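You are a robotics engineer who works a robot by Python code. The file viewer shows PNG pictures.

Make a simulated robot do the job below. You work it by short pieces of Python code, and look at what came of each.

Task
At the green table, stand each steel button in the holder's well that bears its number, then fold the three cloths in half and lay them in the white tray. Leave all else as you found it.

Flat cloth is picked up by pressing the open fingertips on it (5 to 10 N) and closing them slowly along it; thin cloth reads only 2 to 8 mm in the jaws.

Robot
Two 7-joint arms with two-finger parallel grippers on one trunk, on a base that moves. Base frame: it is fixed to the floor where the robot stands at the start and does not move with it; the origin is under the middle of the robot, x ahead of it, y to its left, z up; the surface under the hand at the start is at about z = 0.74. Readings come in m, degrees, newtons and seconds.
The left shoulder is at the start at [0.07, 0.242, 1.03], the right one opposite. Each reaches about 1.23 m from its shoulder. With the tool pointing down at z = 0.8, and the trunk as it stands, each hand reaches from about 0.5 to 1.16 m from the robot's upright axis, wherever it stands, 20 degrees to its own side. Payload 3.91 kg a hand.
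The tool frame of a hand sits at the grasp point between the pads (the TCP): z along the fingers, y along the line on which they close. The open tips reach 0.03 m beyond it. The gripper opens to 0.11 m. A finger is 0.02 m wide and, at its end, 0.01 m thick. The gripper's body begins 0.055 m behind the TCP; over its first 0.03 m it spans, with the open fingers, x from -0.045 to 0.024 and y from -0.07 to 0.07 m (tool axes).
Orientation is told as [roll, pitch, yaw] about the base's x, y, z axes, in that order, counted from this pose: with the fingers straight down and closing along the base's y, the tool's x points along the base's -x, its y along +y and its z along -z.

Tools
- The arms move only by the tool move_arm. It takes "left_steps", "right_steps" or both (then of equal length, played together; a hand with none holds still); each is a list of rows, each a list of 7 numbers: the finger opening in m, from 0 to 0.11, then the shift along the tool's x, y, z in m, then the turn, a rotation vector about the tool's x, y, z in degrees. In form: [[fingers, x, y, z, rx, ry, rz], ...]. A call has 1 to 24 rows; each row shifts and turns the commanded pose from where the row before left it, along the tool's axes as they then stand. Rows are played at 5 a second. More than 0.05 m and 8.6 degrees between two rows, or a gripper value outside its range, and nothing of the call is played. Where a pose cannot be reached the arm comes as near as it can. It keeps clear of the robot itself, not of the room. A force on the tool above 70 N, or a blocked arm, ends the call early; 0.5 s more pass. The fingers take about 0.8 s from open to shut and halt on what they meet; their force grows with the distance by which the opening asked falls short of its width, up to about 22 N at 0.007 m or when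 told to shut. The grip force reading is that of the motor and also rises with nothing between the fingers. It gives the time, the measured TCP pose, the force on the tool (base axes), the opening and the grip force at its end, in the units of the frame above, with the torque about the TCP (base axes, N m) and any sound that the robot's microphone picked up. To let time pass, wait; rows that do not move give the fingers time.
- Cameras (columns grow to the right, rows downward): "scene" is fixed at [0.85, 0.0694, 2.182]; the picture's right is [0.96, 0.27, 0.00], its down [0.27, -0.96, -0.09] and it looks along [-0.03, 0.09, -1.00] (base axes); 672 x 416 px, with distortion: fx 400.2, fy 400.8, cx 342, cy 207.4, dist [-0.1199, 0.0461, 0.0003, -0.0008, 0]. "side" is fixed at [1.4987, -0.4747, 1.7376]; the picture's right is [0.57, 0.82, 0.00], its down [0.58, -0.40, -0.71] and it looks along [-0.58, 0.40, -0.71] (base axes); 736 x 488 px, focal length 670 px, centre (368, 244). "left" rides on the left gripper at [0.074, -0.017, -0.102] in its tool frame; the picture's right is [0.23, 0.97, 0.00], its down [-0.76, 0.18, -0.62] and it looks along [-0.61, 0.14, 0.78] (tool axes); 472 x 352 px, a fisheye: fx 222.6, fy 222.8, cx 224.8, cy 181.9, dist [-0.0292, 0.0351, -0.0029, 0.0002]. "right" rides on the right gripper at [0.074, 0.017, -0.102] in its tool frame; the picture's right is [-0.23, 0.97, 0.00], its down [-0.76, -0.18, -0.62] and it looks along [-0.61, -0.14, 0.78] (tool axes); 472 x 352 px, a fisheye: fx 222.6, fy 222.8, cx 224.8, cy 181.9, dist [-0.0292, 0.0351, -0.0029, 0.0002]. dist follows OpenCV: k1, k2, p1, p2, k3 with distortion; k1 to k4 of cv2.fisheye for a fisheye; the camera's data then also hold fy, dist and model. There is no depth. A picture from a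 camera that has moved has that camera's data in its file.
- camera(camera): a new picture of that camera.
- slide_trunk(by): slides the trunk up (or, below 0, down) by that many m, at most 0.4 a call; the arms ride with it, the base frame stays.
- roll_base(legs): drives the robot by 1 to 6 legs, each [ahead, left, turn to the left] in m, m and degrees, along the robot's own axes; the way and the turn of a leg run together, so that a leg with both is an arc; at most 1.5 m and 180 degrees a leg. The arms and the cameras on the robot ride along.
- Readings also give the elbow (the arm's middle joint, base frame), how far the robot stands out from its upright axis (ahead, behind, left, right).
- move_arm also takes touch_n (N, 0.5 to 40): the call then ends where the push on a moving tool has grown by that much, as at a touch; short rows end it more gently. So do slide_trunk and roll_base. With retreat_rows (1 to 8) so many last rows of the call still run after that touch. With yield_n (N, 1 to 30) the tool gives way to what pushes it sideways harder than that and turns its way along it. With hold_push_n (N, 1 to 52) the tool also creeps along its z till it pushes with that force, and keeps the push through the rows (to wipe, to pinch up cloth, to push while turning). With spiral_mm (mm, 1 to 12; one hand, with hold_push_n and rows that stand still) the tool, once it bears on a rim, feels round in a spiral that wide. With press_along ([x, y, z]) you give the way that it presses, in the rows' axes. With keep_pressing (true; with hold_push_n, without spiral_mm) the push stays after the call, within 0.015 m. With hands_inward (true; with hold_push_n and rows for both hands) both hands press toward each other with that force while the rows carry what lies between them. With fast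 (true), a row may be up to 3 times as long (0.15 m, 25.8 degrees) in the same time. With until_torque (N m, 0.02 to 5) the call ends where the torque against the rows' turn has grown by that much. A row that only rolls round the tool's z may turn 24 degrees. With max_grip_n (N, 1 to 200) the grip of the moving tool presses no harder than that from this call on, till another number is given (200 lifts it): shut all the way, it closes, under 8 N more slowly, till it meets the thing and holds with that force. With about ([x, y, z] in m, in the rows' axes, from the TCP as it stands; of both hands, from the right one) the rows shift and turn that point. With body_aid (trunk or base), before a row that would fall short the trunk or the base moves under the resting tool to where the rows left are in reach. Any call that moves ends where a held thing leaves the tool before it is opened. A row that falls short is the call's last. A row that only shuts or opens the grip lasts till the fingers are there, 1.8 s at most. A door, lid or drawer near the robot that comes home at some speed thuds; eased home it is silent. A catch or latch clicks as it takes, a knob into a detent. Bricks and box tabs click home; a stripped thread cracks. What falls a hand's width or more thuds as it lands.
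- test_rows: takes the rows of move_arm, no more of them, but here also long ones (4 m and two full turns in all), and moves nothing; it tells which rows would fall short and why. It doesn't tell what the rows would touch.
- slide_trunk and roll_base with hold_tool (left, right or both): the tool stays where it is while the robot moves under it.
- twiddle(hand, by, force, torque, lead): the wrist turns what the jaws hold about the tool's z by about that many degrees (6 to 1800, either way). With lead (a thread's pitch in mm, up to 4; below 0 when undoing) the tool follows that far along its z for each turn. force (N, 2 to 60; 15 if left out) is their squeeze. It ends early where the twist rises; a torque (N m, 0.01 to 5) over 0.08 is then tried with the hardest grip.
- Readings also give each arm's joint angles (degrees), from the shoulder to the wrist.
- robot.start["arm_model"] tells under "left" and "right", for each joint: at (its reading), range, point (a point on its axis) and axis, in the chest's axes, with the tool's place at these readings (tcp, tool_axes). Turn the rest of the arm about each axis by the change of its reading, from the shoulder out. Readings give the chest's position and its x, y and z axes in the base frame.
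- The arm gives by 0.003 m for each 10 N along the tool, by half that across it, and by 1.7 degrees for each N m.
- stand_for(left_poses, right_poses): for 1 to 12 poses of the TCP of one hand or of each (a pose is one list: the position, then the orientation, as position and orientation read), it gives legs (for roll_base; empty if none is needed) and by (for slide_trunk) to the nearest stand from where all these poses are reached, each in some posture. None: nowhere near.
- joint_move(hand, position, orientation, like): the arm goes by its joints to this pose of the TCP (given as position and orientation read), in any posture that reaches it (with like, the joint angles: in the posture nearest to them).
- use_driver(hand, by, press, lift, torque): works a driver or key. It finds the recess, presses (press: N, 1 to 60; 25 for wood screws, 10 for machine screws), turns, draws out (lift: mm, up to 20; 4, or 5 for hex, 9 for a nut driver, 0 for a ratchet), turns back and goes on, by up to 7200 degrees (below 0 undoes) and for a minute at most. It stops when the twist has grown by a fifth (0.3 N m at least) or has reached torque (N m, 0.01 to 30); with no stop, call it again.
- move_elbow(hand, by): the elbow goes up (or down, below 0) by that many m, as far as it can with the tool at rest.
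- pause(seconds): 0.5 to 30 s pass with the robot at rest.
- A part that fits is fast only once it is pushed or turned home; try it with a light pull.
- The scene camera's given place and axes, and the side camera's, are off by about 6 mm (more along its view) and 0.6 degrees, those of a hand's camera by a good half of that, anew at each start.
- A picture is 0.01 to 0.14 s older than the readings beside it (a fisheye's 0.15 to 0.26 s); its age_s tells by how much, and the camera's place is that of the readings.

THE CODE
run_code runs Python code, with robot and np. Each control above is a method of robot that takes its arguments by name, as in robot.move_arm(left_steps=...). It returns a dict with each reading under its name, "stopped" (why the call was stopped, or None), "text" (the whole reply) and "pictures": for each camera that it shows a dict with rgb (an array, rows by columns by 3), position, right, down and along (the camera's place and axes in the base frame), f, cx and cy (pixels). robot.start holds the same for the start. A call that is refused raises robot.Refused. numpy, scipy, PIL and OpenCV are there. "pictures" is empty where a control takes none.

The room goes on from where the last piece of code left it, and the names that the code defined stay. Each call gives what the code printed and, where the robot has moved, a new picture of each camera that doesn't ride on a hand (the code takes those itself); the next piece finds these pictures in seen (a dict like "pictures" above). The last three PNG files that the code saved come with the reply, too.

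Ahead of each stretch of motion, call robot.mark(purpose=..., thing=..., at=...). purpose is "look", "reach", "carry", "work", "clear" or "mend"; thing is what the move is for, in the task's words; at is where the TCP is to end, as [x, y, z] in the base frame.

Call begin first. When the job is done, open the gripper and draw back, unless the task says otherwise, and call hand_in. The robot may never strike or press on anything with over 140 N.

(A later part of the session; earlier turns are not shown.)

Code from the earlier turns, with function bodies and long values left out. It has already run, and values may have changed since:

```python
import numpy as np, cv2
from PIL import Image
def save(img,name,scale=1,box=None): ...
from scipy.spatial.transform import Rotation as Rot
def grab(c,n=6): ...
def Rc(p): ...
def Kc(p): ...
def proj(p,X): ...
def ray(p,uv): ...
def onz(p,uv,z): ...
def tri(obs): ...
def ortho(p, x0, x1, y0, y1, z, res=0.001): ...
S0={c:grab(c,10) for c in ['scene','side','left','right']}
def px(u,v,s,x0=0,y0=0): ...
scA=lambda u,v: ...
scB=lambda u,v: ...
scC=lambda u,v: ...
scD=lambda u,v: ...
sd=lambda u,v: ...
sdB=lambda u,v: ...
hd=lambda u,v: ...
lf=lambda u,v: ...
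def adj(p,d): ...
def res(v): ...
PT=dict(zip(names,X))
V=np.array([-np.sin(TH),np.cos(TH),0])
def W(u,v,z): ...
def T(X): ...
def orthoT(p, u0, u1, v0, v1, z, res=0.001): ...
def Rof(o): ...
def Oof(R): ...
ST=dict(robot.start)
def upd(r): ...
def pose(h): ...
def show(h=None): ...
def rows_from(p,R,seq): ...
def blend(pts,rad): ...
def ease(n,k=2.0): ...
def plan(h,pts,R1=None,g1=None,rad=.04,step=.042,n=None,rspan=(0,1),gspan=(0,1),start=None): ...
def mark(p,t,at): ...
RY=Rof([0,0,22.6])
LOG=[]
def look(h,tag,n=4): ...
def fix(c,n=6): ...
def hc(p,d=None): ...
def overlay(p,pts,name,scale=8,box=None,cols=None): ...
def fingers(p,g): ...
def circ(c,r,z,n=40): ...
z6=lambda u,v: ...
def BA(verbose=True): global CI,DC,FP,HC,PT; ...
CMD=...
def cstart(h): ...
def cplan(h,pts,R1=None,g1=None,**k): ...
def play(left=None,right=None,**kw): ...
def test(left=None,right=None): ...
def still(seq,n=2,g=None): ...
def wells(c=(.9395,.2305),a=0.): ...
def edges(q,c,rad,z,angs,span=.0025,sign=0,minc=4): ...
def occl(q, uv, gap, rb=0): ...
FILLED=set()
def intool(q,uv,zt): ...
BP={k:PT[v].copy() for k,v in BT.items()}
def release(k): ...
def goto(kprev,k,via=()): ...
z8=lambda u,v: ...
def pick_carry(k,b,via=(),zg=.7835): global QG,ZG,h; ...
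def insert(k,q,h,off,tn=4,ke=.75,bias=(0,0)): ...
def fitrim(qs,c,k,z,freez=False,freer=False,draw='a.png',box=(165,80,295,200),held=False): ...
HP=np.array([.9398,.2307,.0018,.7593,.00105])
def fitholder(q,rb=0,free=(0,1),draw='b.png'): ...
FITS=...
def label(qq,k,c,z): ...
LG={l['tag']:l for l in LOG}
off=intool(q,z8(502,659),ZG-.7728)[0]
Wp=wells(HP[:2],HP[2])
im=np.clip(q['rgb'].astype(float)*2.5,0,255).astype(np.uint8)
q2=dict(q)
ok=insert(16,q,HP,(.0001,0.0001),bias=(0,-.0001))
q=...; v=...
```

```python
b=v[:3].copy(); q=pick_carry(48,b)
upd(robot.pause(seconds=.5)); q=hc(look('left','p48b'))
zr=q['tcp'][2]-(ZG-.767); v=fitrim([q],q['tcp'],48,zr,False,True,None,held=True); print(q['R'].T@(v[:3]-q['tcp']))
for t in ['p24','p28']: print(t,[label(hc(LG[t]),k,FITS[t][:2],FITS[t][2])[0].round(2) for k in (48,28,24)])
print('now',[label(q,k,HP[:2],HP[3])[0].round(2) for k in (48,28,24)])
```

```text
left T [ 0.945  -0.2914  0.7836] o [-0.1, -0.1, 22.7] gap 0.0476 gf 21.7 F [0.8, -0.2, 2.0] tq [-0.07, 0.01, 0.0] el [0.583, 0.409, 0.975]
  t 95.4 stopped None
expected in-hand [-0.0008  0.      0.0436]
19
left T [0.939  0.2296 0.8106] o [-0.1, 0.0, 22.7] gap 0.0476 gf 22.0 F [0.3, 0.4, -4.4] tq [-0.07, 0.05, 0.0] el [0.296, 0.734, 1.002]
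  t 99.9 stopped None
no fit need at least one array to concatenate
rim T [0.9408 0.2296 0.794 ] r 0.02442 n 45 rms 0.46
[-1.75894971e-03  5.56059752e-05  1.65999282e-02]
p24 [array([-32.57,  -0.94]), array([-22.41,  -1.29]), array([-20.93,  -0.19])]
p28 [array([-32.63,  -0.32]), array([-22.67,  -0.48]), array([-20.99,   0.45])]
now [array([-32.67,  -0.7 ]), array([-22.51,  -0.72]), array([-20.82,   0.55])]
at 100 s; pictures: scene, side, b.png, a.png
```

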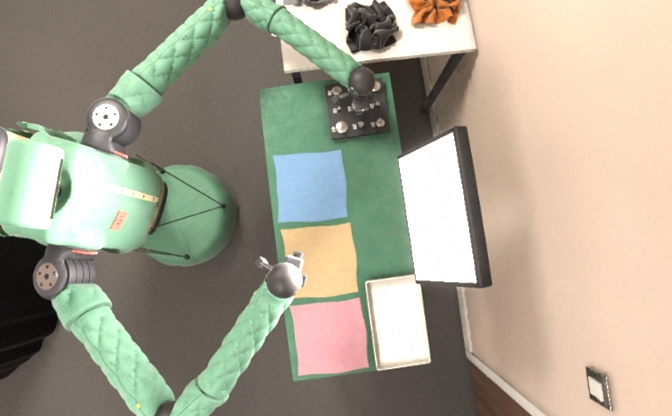

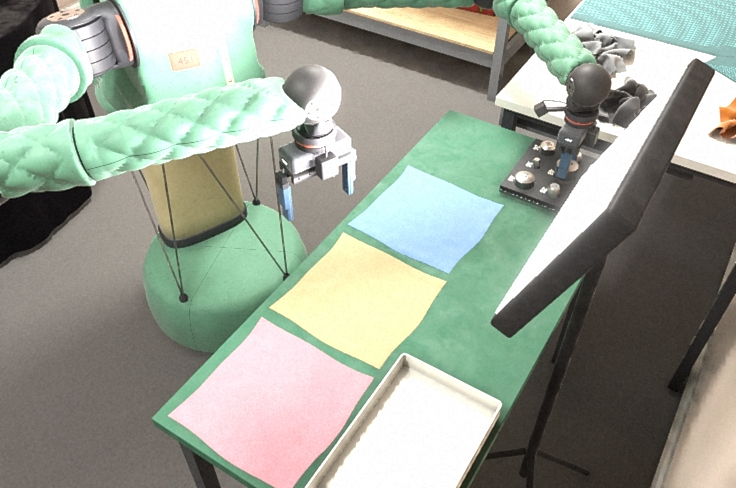

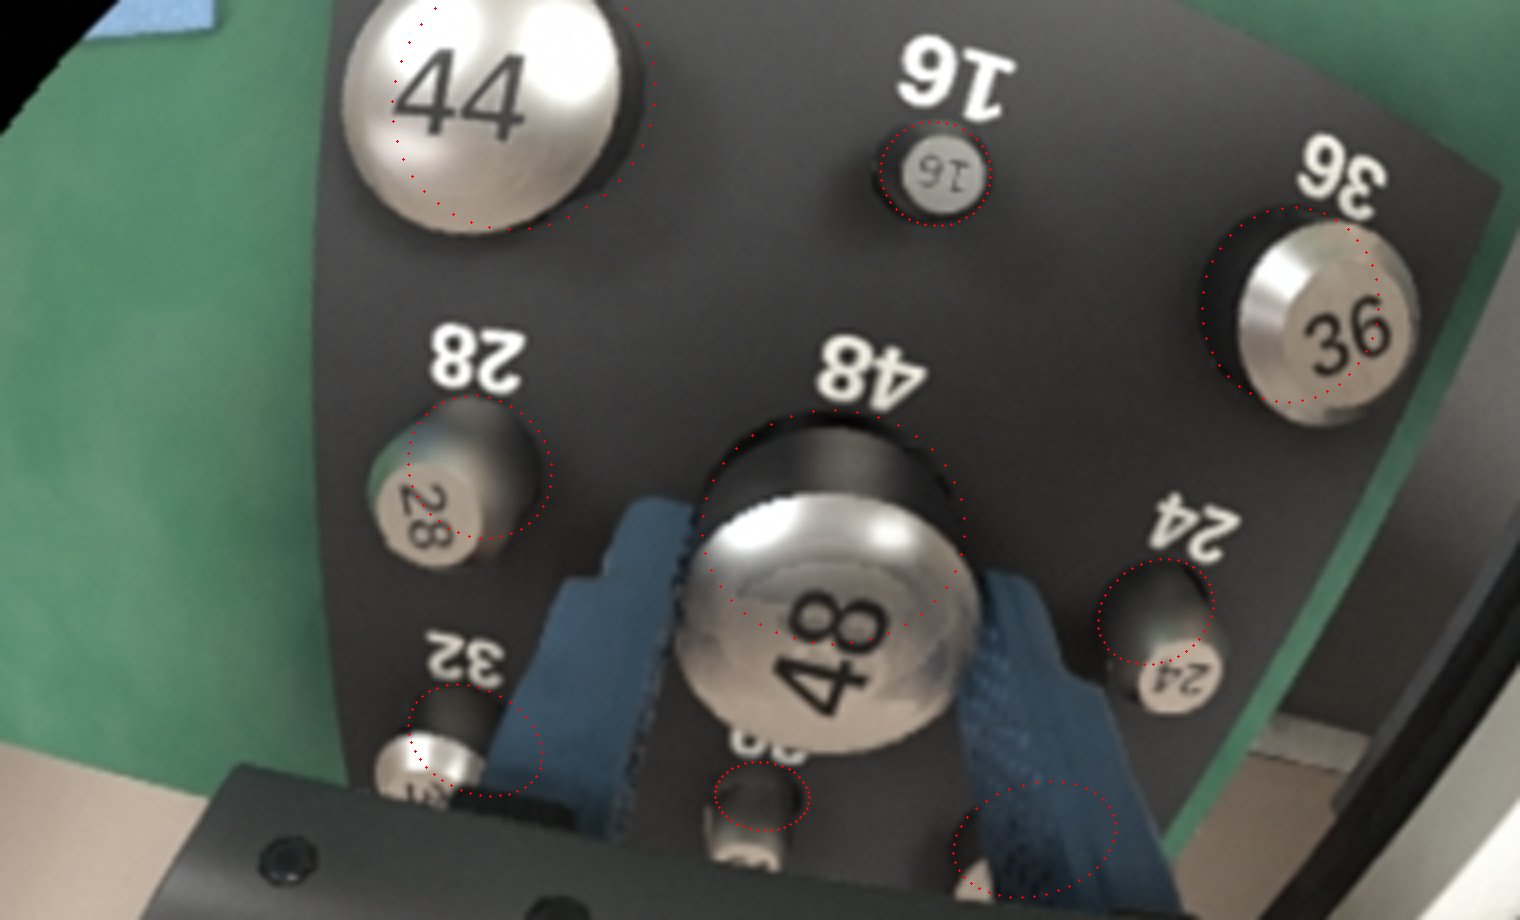

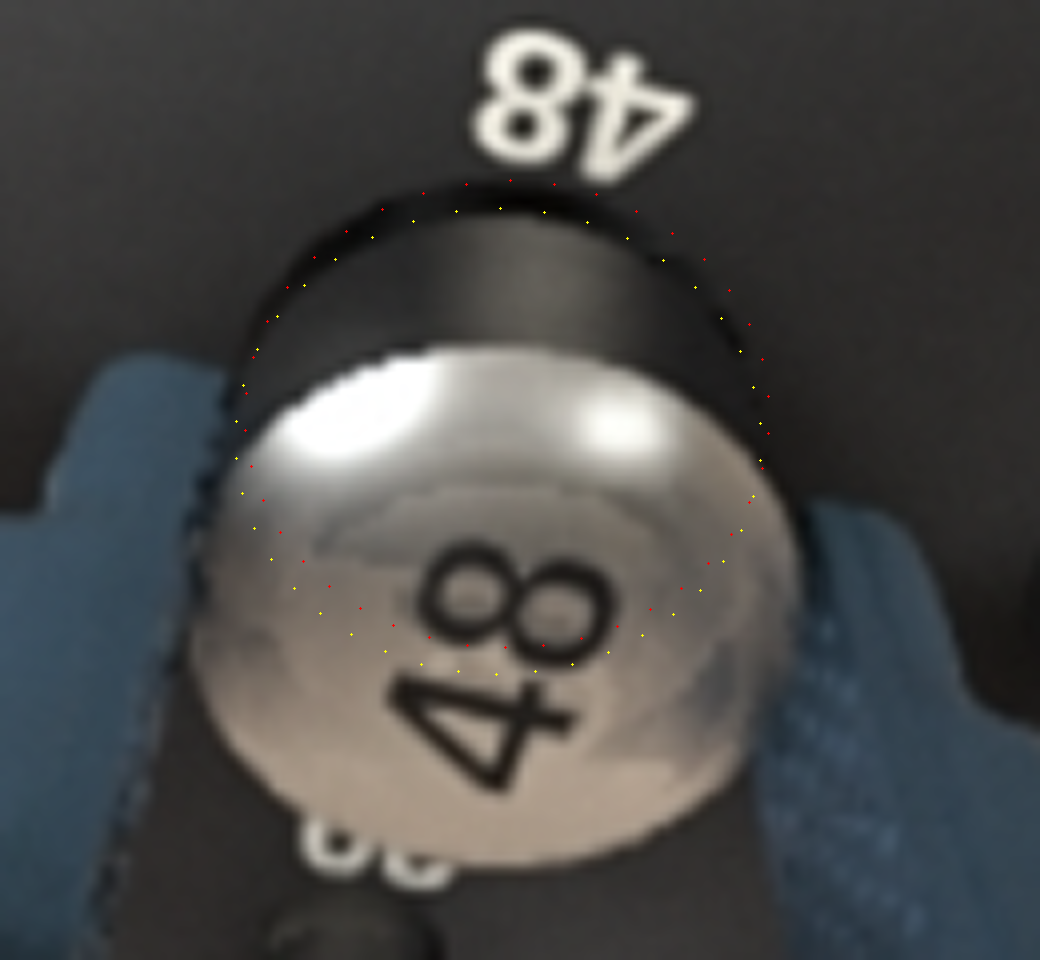

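```python
ok=insert(48,q,HP,(-.0008,0.0001)); print(ok)
```

```text
corr mm [-0.03  1.11] cmd-meas [0.77 1.14 0.4 ]
  > stopped in row 5 (left hand): the force on the tool changed by as much as was asked; the commanded pose now lies on the row's line, as far along as the tool got
left T [0.9387 0.2296 0.8024] o [-0.1, 0.0, 22.7] gap 0.0476 gf 21.5 F [0.2, 0.4, -4.5] tq [-0.04, 0.04, -0.01] el [0.296, 0.734, 0.999]
  t 101.9 stopped stopped in row 5 (left hand): the force on the tool changed by as much as was asked; the commanded pose now lies on the row's line, as far along as the tool got
target T [0.939  0.2307] above expected floor mm 10.8
False
at 102 s; pictures: scene, side, a.png
```

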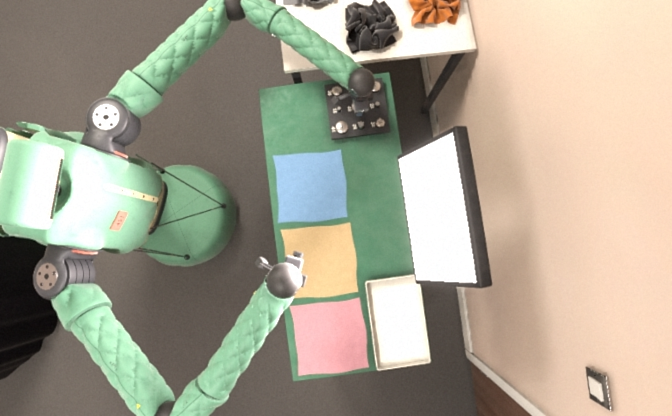

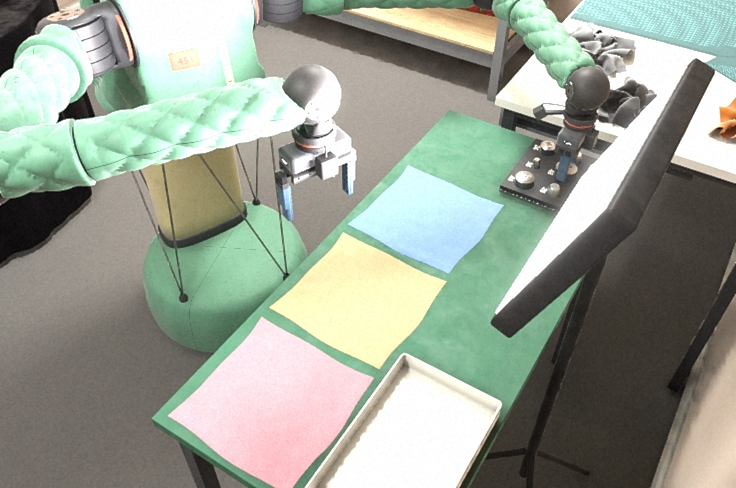

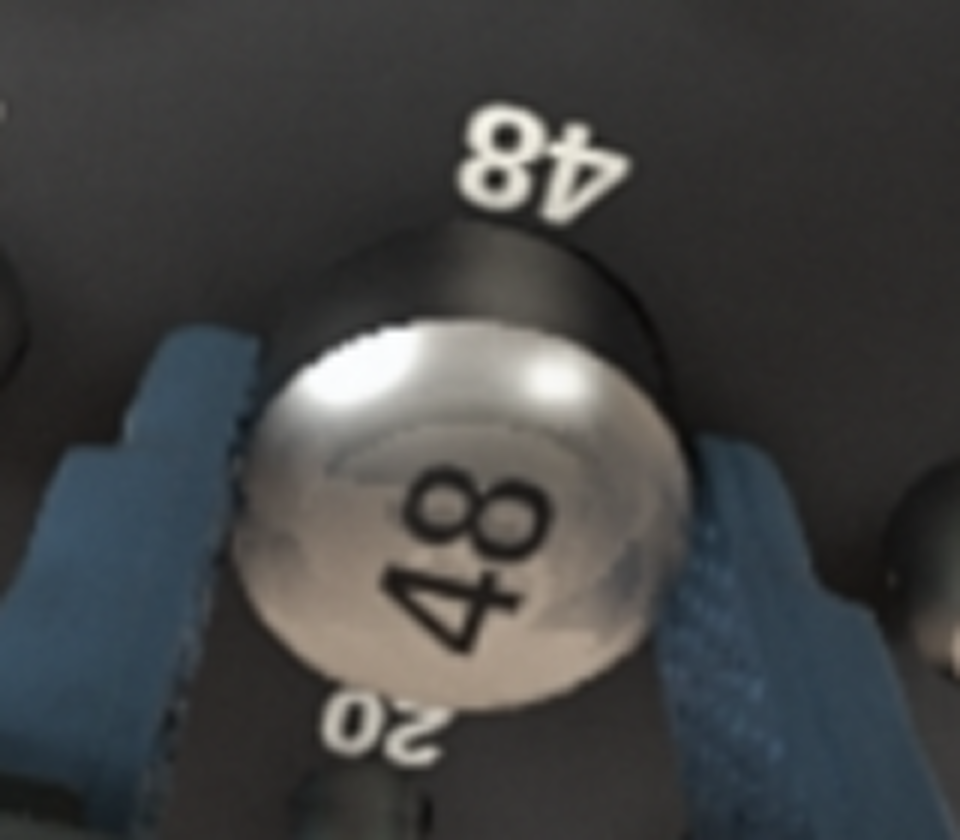

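```python
mark('mend','steel button 48',W(.939,.2307,.7916))
c,R=CMD['left']; print(T(c))
c2=c+W(.0002,.0011,0)
seq=[(np.r_[c2[:2],.804],R,0.)]*2
play(left=seq); show('left')
m=T(pose('left')[0]); d=np.array([.939,.2307])-m[:2]; print(d)
if np.abs(d).max()<.0007:
    zf=ZG+.008
    seq=[(np.r_[c2[:2],z],R,0.) for z in (.802,.7995,.7965,.7938,.7916,.7896,.788)]
    r=play(left=seq,touch_n=4); show('left'); CMD['left']=(np.r_[c2[:2],ST['left_position'][2]],R); print(ST['left_position'][2]-zf)
p=look('left','i48'); save(p['rgb'],'a.png',6,(150,70,310,210))
```

```text
[0.93957892 0.23152736 0.8024    ]
left T [0.9391 0.2306 0.8033] o [-0.1, 0.0, 22.7] gap 0.0476 gf 22.4 F [0.4, 0.0, -4.6] tq [0.0, 0.06, -0.01] el [0.295, 0.734, 0.999]
  t 102.4 stopped None
[-1.35489143e-04  9.74565790e-05]
  > stopped in row 7 (left hand): the force on the tool changed by as much as was asked; the commanded pose now lies on the row's line, as far along as the tool got
left T [0.9386 0.2311 0.7916] o [-0.1, 0.0, 22.7] gap 0.0476 gf 21.9 F [-0.1, 0.8, -2.3] tq [0.0, 0.01, 0.01] el [0.295, 0.734, 0.995]
  t 104.4 stopped stopped in row 7 (left hand): the force on the tool changed by as much as was asked; the commanded pose now lies on the row's line, as far along as the tool got
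0.0
at 104 s; pictures: scene, side, a.png
```

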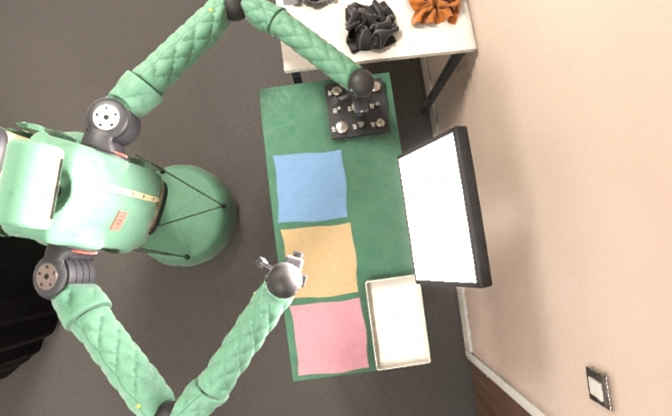

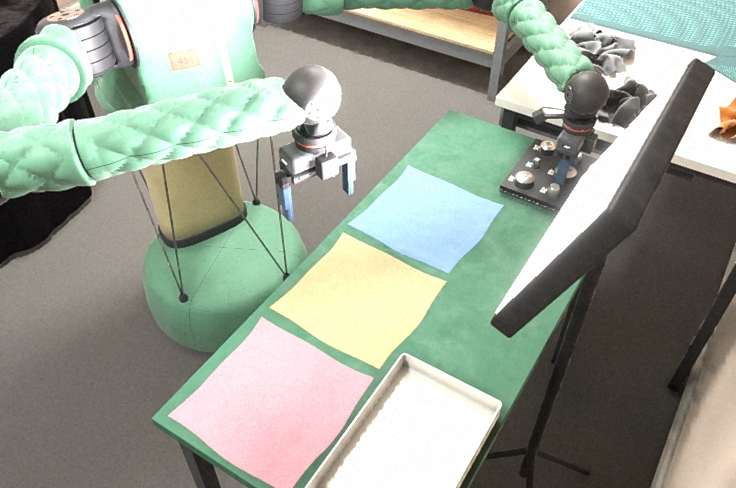

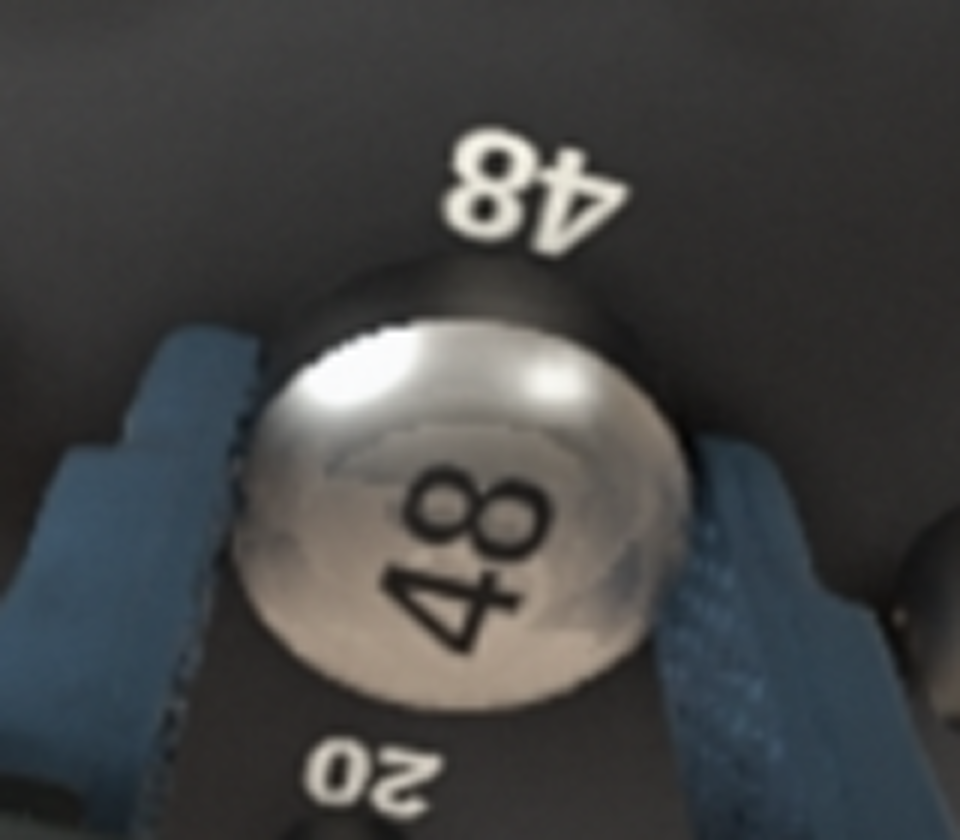

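```python
FILLED.add(48)
def Rlean(a): return Rot.from_rotvec(-np.radians(a)*V).as_matrix()@Rof([0,0,22.6-90])
print(T(Rlean(25)[:,2]),T(Rlean(25)[:,0]))
def tip(u,v,z,a=0): R=Rlean(a); return W(u,v,z)-.03*R[:,2],R
BS=W(.12,-.35,0); Rb=Rot.from_euler('z',22.6,degrees=True).as_matrix()
def emu(p,R): return Rb.T@(p-BS),Rb.T@R
def both(L):
    l=[emu(*tip(u,v+.105,z,a))+(.05,) for u,v,z,a in L]; r=[emu(*tip(u,v-.105,z,a))+(.05,) for u,v,z,a in L]; return l,r
for vc in (-.575,-.305,-.03):
    l,r=both([(.73,vc,.86,0),(.73,vc,.74,0),(.73,vc,.9,0),(.85,-.55,.9,15),(1.05,-.55,.87,25),(.935,-.55,.755,25)])
    print(vc,test(left=l,right=r))
sc=fix('scene'); si=fix('side')
save(orthoT(sc,.56,1.1,-.74,-.14,.74,.0006),'a.png')
save(si['rgb'],'b.png',5,(290,330,520,488))
save(S0['right']['rgb'],'c.png',8,(170,170,300,250))
```

```text
[ 4.22618262e-01  7.41966684e-18 -9.06307787e-01] [1.32222033e-16 1.00000000e+00 6.29308181e-17]
-0.575 every row is in reach
-0.305 every row is in reach
-0.03 every row is in reach
at 104 s; pictures: scene, side, a.png, b.png, c.png
```

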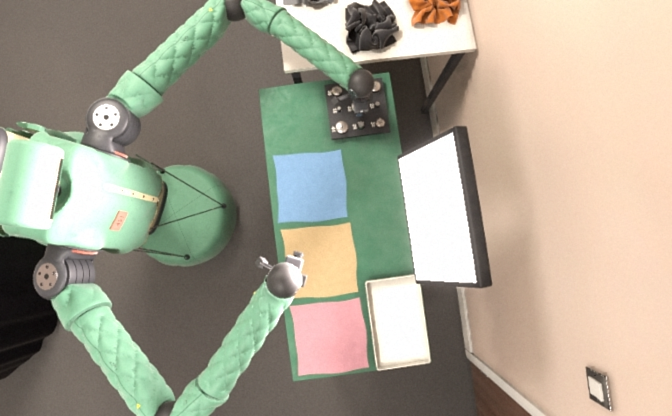

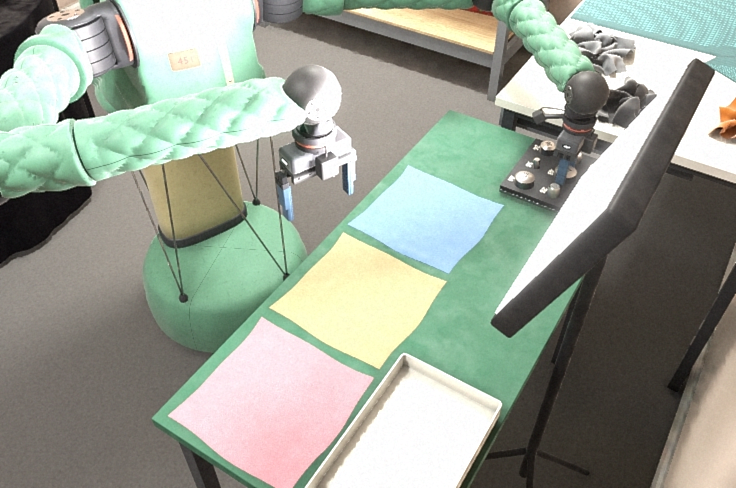

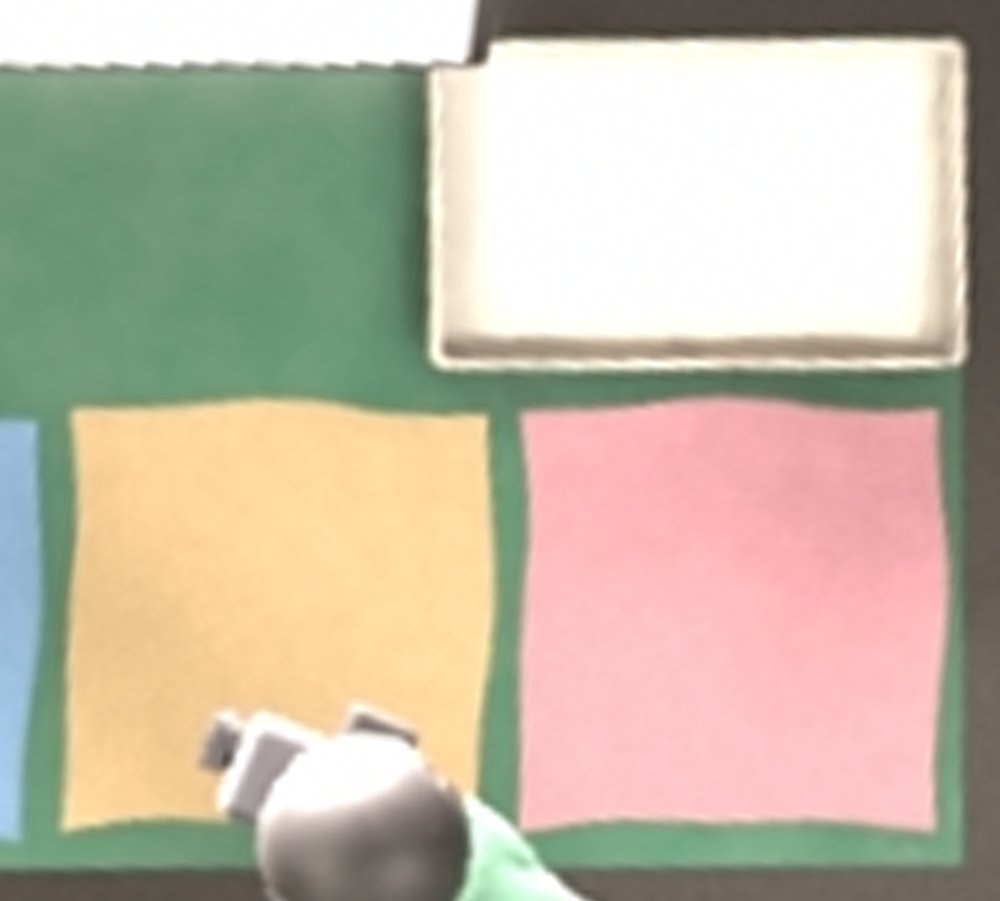

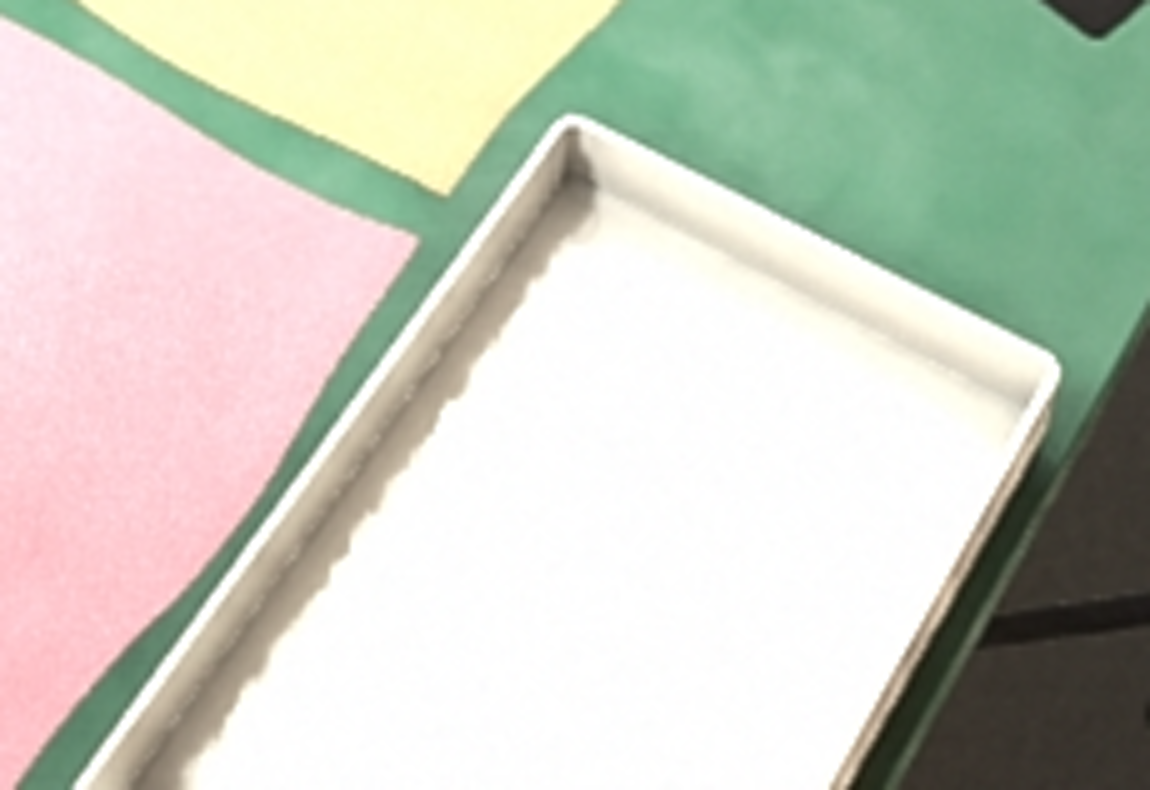

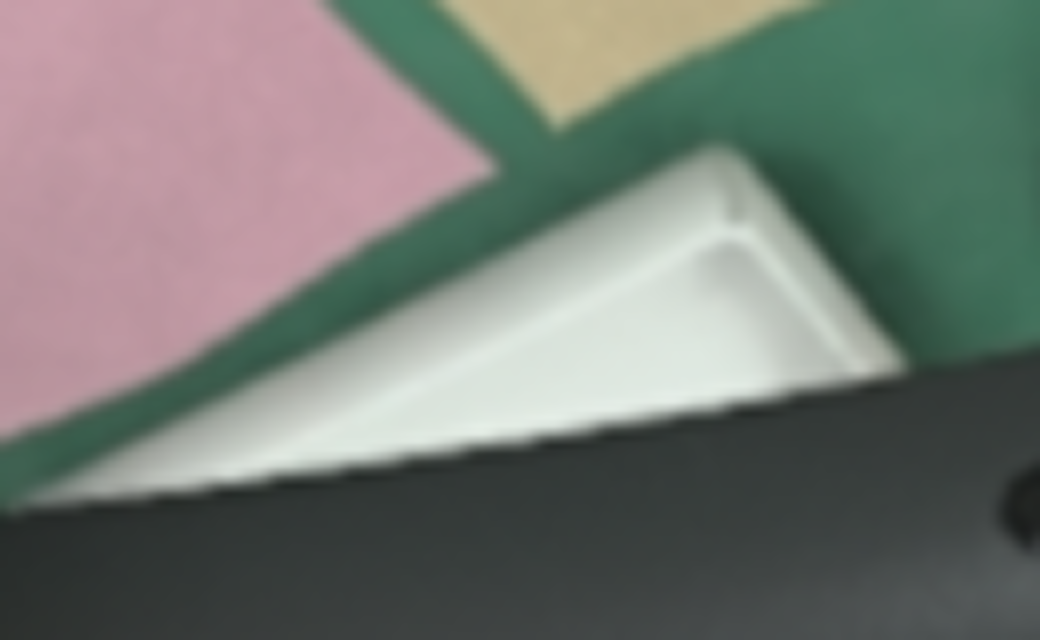

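```python
qr=hc(S0['right']); s5=lambda u,v:px(u,v,5,290,330)
X,e=tri([(si,s5(572,122)),(qr,px(737,230,8,170,170)),(sc,proj(sc,W(1.1-362*.0006,-.14-437*.0006,.74))[0])]); print('rim near-left',T(X),e)
zr=X[2]
print('rim far-left',T(onz(si,s5(1052,365),zr)[0]),'floor near-left',T(onz(si,s5(578,178),.743)[0]),'base',T(onz(qr,px(720,142,8,170,170),.74)[0]))
for a,b in [(437,362),(961,358),(958,45)]:
    print(np.round(T(onz(sc,proj(sc,W(1.1-b*.0006,-.14-a*.0006,.74)),zr)[0]),4))
def cloth_mask(img,name):
    a=img.astype(float); r,g,b=a[...,0],a[...,1],a[...,2]
    if name=='pink': return (r-g>25)&(b-g>-8)&(r>140)
    if name=='yellow': return (r-b>45)&(g-b>25)&(r>g)
    return (b-r>35)&(b>g+8)&(b>140)
def outline(p,name,z=.741,box=(.56,1.1,-.74,.14)):
    im=orthoT(p,*box,z,.001); m=cloth_mask(im,name).astype(np.uint8)
    n,l,st,_=cv2.connectedComponentsWithStats(m); m=l==1+np.argmax(st[1:,4]); ii,jj=np.nonzero(m)
    return box[1]-ii*.001,box[3]-jj*.001
for nme in ('pink','yellow','blue'):
    u,v=outline(sc,nme); print(nme,'v',v.min().round(3),v.max().round(3),'mid v',[(round(x,3)) for x in (v[abs(u-.73)<.02].min(),v[abs(u-.73)<.02].max())])
    for vv in np.linspace(v.min()+.012,v.max()-.012,7):
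        s=abs(v-vv)<.002; print('   ',round(vv,3),u[s].min().round(3),u[s].max().round(3),'mid',((u[s].min()+u[s].max())/2).round(4))
```

```text
rim near-left [ 0.88260417 -0.40063047  0.77152616] [array([-0.1, -0.7]), array([ 0.1, -0.7]), array([0.4, 0.4])]
rim far-left [ 1.06565632 -0.40142606  0.77152616] floor near-left [ 0.88791518 -0.40316013  0.743     ] base [ 0.88151971 -0.40084385  0.74      ]
[ 0.8813 -0.3991  0.7715]
[ 0.8836 -0.7066  0.7715]
[ 1.0673 -0.7049  0.7715]
pink v -0.705 -0.454 mid v [np.float64(-0.705), np.float64(-0.456)]
    -0.693 0.605 0.852 mid 0.7285
    -0.655 0.61 0.852 mid 0.731
    -0.617 0.612 0.856 mid 0.734
    -0.579 0.611 0.86 mid 0.7355
    -0.542 0.612 0.857 mid 0.7345
    -0.504 0.611 0.853 mid 0.732
    -0.466 0.607 0.851 mid 0.729
yellow v -0.436 -0.178 mid v [np.float64(-0.436), np.float64(-0.181)]
    -0.424 0.624 0.851 mid 0.7375
    -0.385 0.662 0.851 mid 0.7565
    -0.346 0.664 0.856 mid 0.76
    -0.307 0.67 0.86 mid 0.765
    -0.268 0.608 0.858 mid 0.733
    -0.229 0.609 0.855 mid 0.732
    -0.19 0.604 0.855 mid 0.7295
blue v -0.163 0.094 mid v [np.float64(-0.163), np.float64(0.09)]
    -0.151 0.604 0.846 mid 0.725
    -0.112 0.604 0.848 mid 0.726
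    -0.073 0.607 0.853 mid 0.73
    -0.034 0.607 0.857 mid 0.732
    0.004 0.61 0.856 mid 0.733
    0.043 0.612 0.854 mid 0.733
    0.082 0.607 0.853 mid 0.73
at 104 s; pictures: none, as the robot has not moved
```

```python
s0,g=release(48); c,R=CMD['left']
mark('clear','steel button 48',W(.90,.215,.90))
play(left=s0)
seq=cplan('left',[np.r_[c[:2],.85],W(.90,.215,.90)],RY,.055,rad=.03,gspan=(.5,1)); play(left=still(seq,1)); show('left')
p=look('left','after'); save(p['rgb'],'a.png',3)
```

```text
left T [0.8988 0.2131 0.8999] o [-0.1, 0.0, 22.7] gap 0.0555 gf 0.1 F [0.2, 0.0, -0.2] tq [0.0, 0.03, 0.0] el [0.285, 0.74, 1.024]
  t 106.4 stopped None
at 106 s; pictures: scene, side, a.png
```

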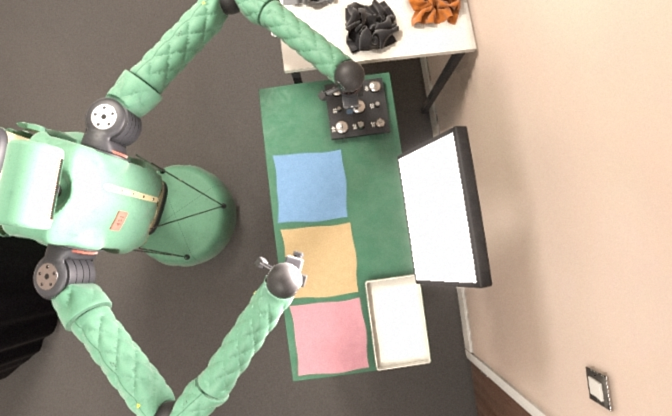

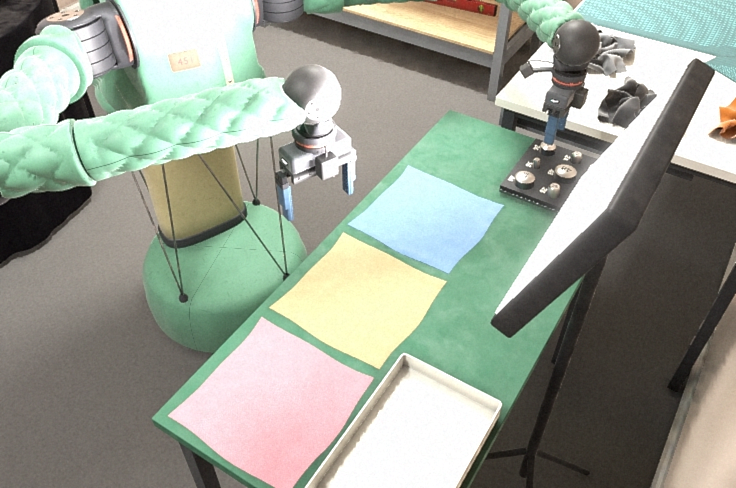

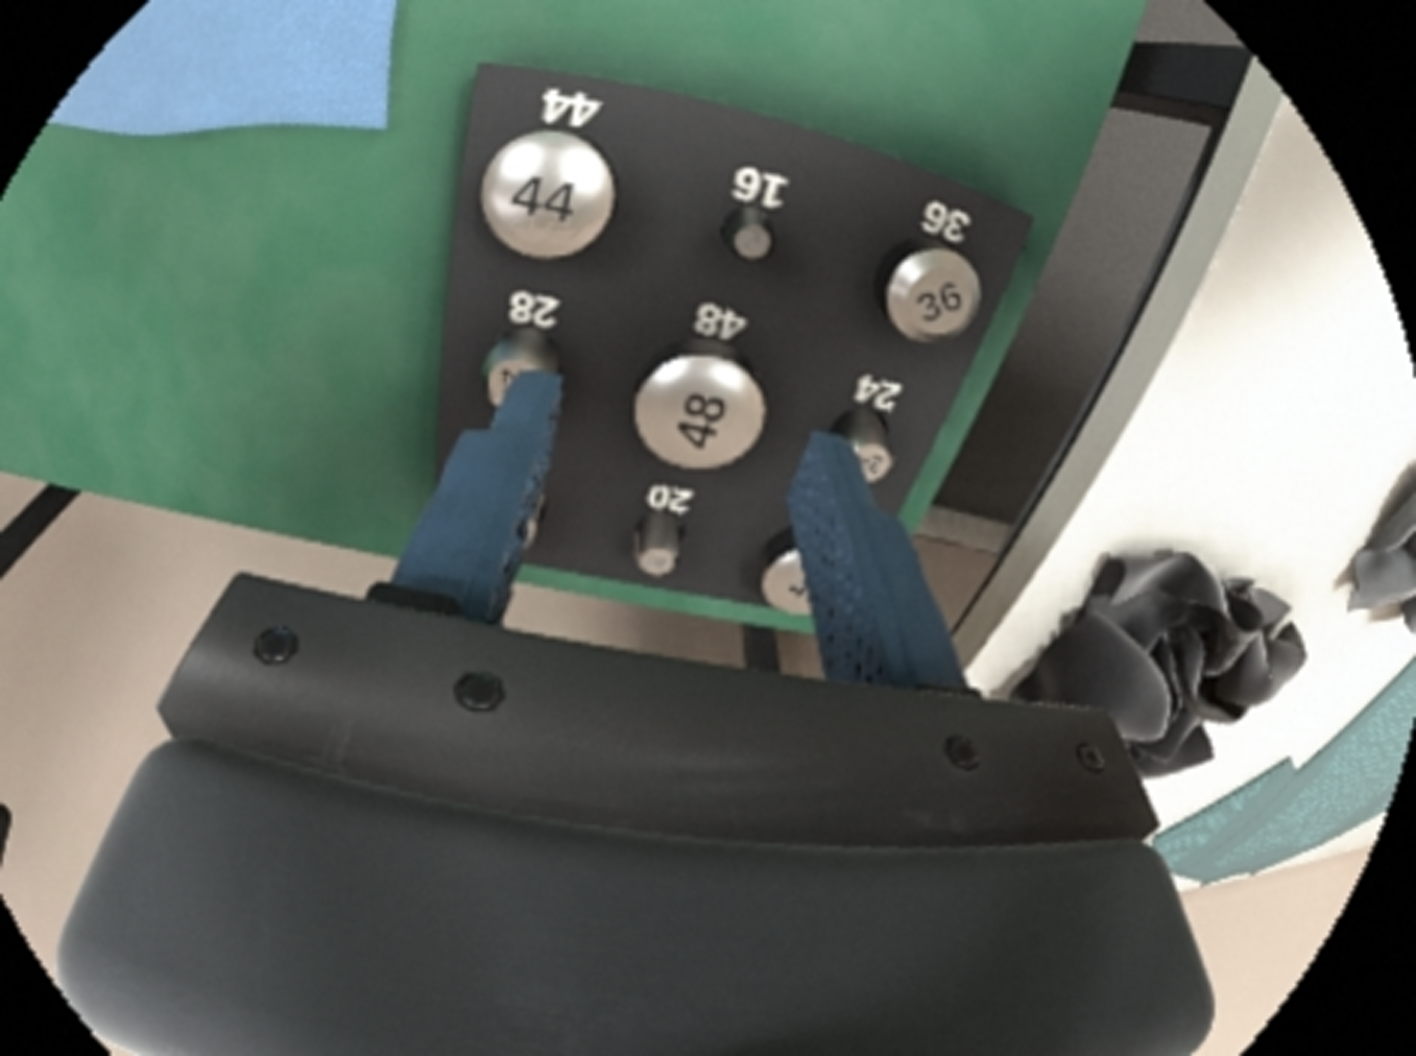

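```python
mark('reach','pink cloth',W(.73,-.476,.77))
old={h_:pose(h_) for h_ in CMD}
r=upd(robot.roll_base(legs=[[.187,-.322,22.7]])); print(r['text']); show()
bx=ST['robot x, y, heading']; print(T([bx[0],bx[1],0]))
for h_ in CMD: CMD[h_]=pose(h_)
```

```text
clock: 108.9
left_position: [0.7226, 0.5131, 0.8999]
left_orientation: [-0.2, 0.0, 45.6]
left_ft_force: [0.3, 0.1, -0.2]
left_torque: [-0.01, 0.04, 0.0]
left_finger_gap: 0.0555
left_grasp_force: 0.0
left_joint angles: [86.1, 70.6, -77.7, 98.8, 89.8, -98.2, 50.7]
left_elbow: [0.22, 0.514, 1.024]
right_position: [0.944, -0.0357, 0.9954]
right_orientation: [-0.2, 0.0, 23.0]
right_ft_force: [-0.3, -0.2, -0.3]
right_torque: [0.03, -0.06, 0.0]
right_finger_gap: 0.11
right_grasp_force: 0.1
right_joint angles: [101.6, 33.2, -87.1, 103.6, -78.8, 96.5, -108.9]
right_elbow: [0.935, -0.539, 1.127]
trunk travel left (down, up): [-0.475, 0.465]
robot x, y, heading: [0.2506, -0.2801, 22.7]
stands out: [0.8, 0.27, 0.83, 0.58]
chest position: [0.2539, -0.272, 1.0296]
chest axes: [[0.921, 0.3893, -0.0088], [-0.3894, 0.9211, -0.0035], [0.0067, 0.0067, 1.0]]
left T [0.8643 0.196  0.8999] o [-0.2, 0.0, 45.6] gap 0.0555 gf 0.0 F [0.3, 0.1, -0.2] tq [-0.01, 0.04, 0.0] el [0.22, 0.514, 1.024]
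right T [ 0.8578 -0.3957  0.9954] o [-0.2, 0.0, 23.0] gap 0.11 gf 0.1 F [-0.3, -0.2, -0.3] tq [0.03, -0.06, 0.0] el [0.935, -0.539, 1.127]
  t 108.9 stopped None
[ 0.12371536 -0.35489559  0.        ]
at 109 s; pictures: scene, side
```

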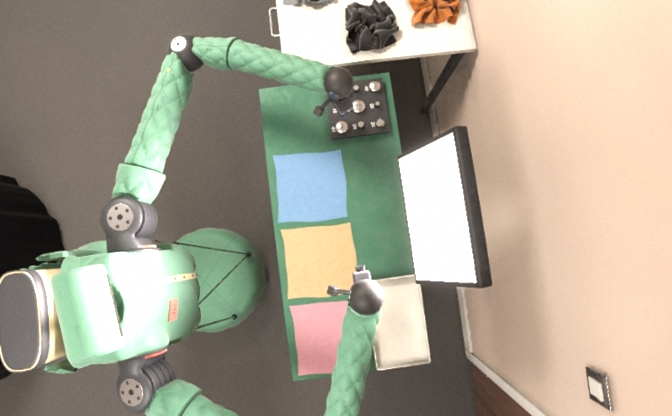

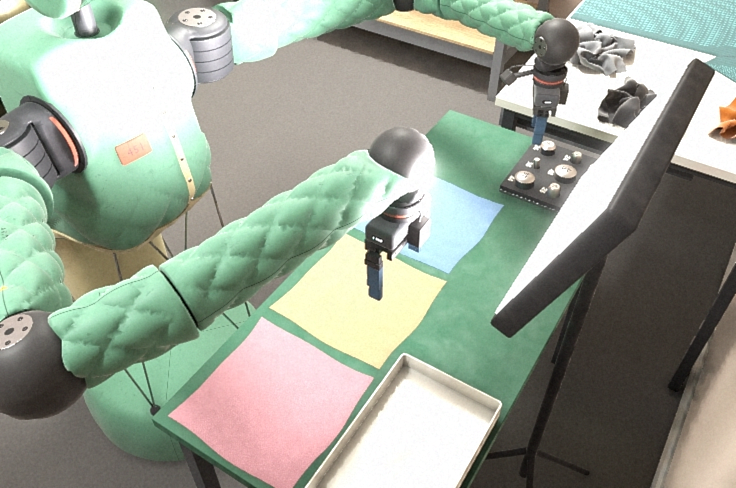

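```python
print({k:np.round(T(PT[k])[:2],4).tolist() for k in PT if k[:2] in('p_','y_','b_')})
CL={'pink':dict(left=(.7295,-.474),right=(.7290,-.683)),'yellow':dict(left=(.7295,-.201),right=(.7270,-.412)),'blue':dict(left=(.7310,.071),right=(.7245,-.139))}
GO=.05
def plan2(ptsL,ptsR,RL,RR,g,**k):
    kl=dict(k); kr=dict(k)
    n=max(len(cplan('left',ptsL,RL,g,**kl)),len(cplan('right',ptsR,RR,g,**kr)))
    return cplan('left',ptsL,RL,g,n=n,**kl),cplan('right',ptsR,RR,g,n=n,**kr)
c=CL['pink']; RV=Rlean(0)
mark('reach','pink cloth',W(*c['left'],.771))
l,r_=plan2([W(c['left'][0],c['left'][1]+.03,.87),W(*c['left'],.805)],[W(*c['right'],.90),W(*c['right'],.805)],RV,RV,GO,rad=.06,step=.046,rspan=(0,.8),gspan=(0,.7))
print(len(l),test(l,r_))
print('min hand distance',min(np.linalg.norm((a[0]-b[0])[:2]) for a,b in zip(l,r_)))
l=still(l,3); r_=still(r_,3)
if len(l)<=24:
    play(l,r_); show()
    def look2(tag):
        ql=hc(look('left',tag)); qr=hc(look('right',tag)); return ql,qr
    ql,qr=look2('pinkh')
    pts=np.array([PT[k] for k in PT if k[:2] in('p_','y_','b_')])
    a=overlay(ql,[pts,fingers(ql,GO)],None,2.5); b=overlay(qr,[pts,fingers(qr,GO)],None,2.5)
    Image.fromarray(a).save('a.png'); Image.fromarray(b).save('b.png')
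```

```text
{'b_np': [0.6047, 0.0971], 'b_fp': [0.8563, 0.0878], 'b_fm': [0.849, -0.1617], 'b_nm': [0.5966, -0.151], 'y_np': [0.6035, -0.1765], 'y_fp': [0.8552, -0.1826], 'y_fm': [0.8515, -0.4331], 'y_nm': [0.5996, -0.426], 'p_np': [0.6025, -0.4508], 'p_fp': [0.8535, -0.4528], 'p_nm': [0.6027, -0.7013], 'p_fm': [0.8545, -0.7027]}
20 every row is in reach
min hand distance 0.20900059808526875
left T [ 0.7305 -0.4747  0.804 ] o [0.0, 0.2, -67.4] gap 0.0496 gf 0.1 F [0.3, 0.1, -0.2] tq [-0.01, 0.04, -0.01] el [0.645, 0.298, 0.964]
right T [ 0.7287 -0.6851  0.8047] o [0.0, 0.1, -67.4] gap 0.05 gf 0.0 F [0.0, -0.1, -0.4] tq [0.01, -0.01, 0.0] el [0.808, -0.838, 1.039]
  t 114.4 stopped None
at 114 s; pictures: scene, side, a.png, b.png
```

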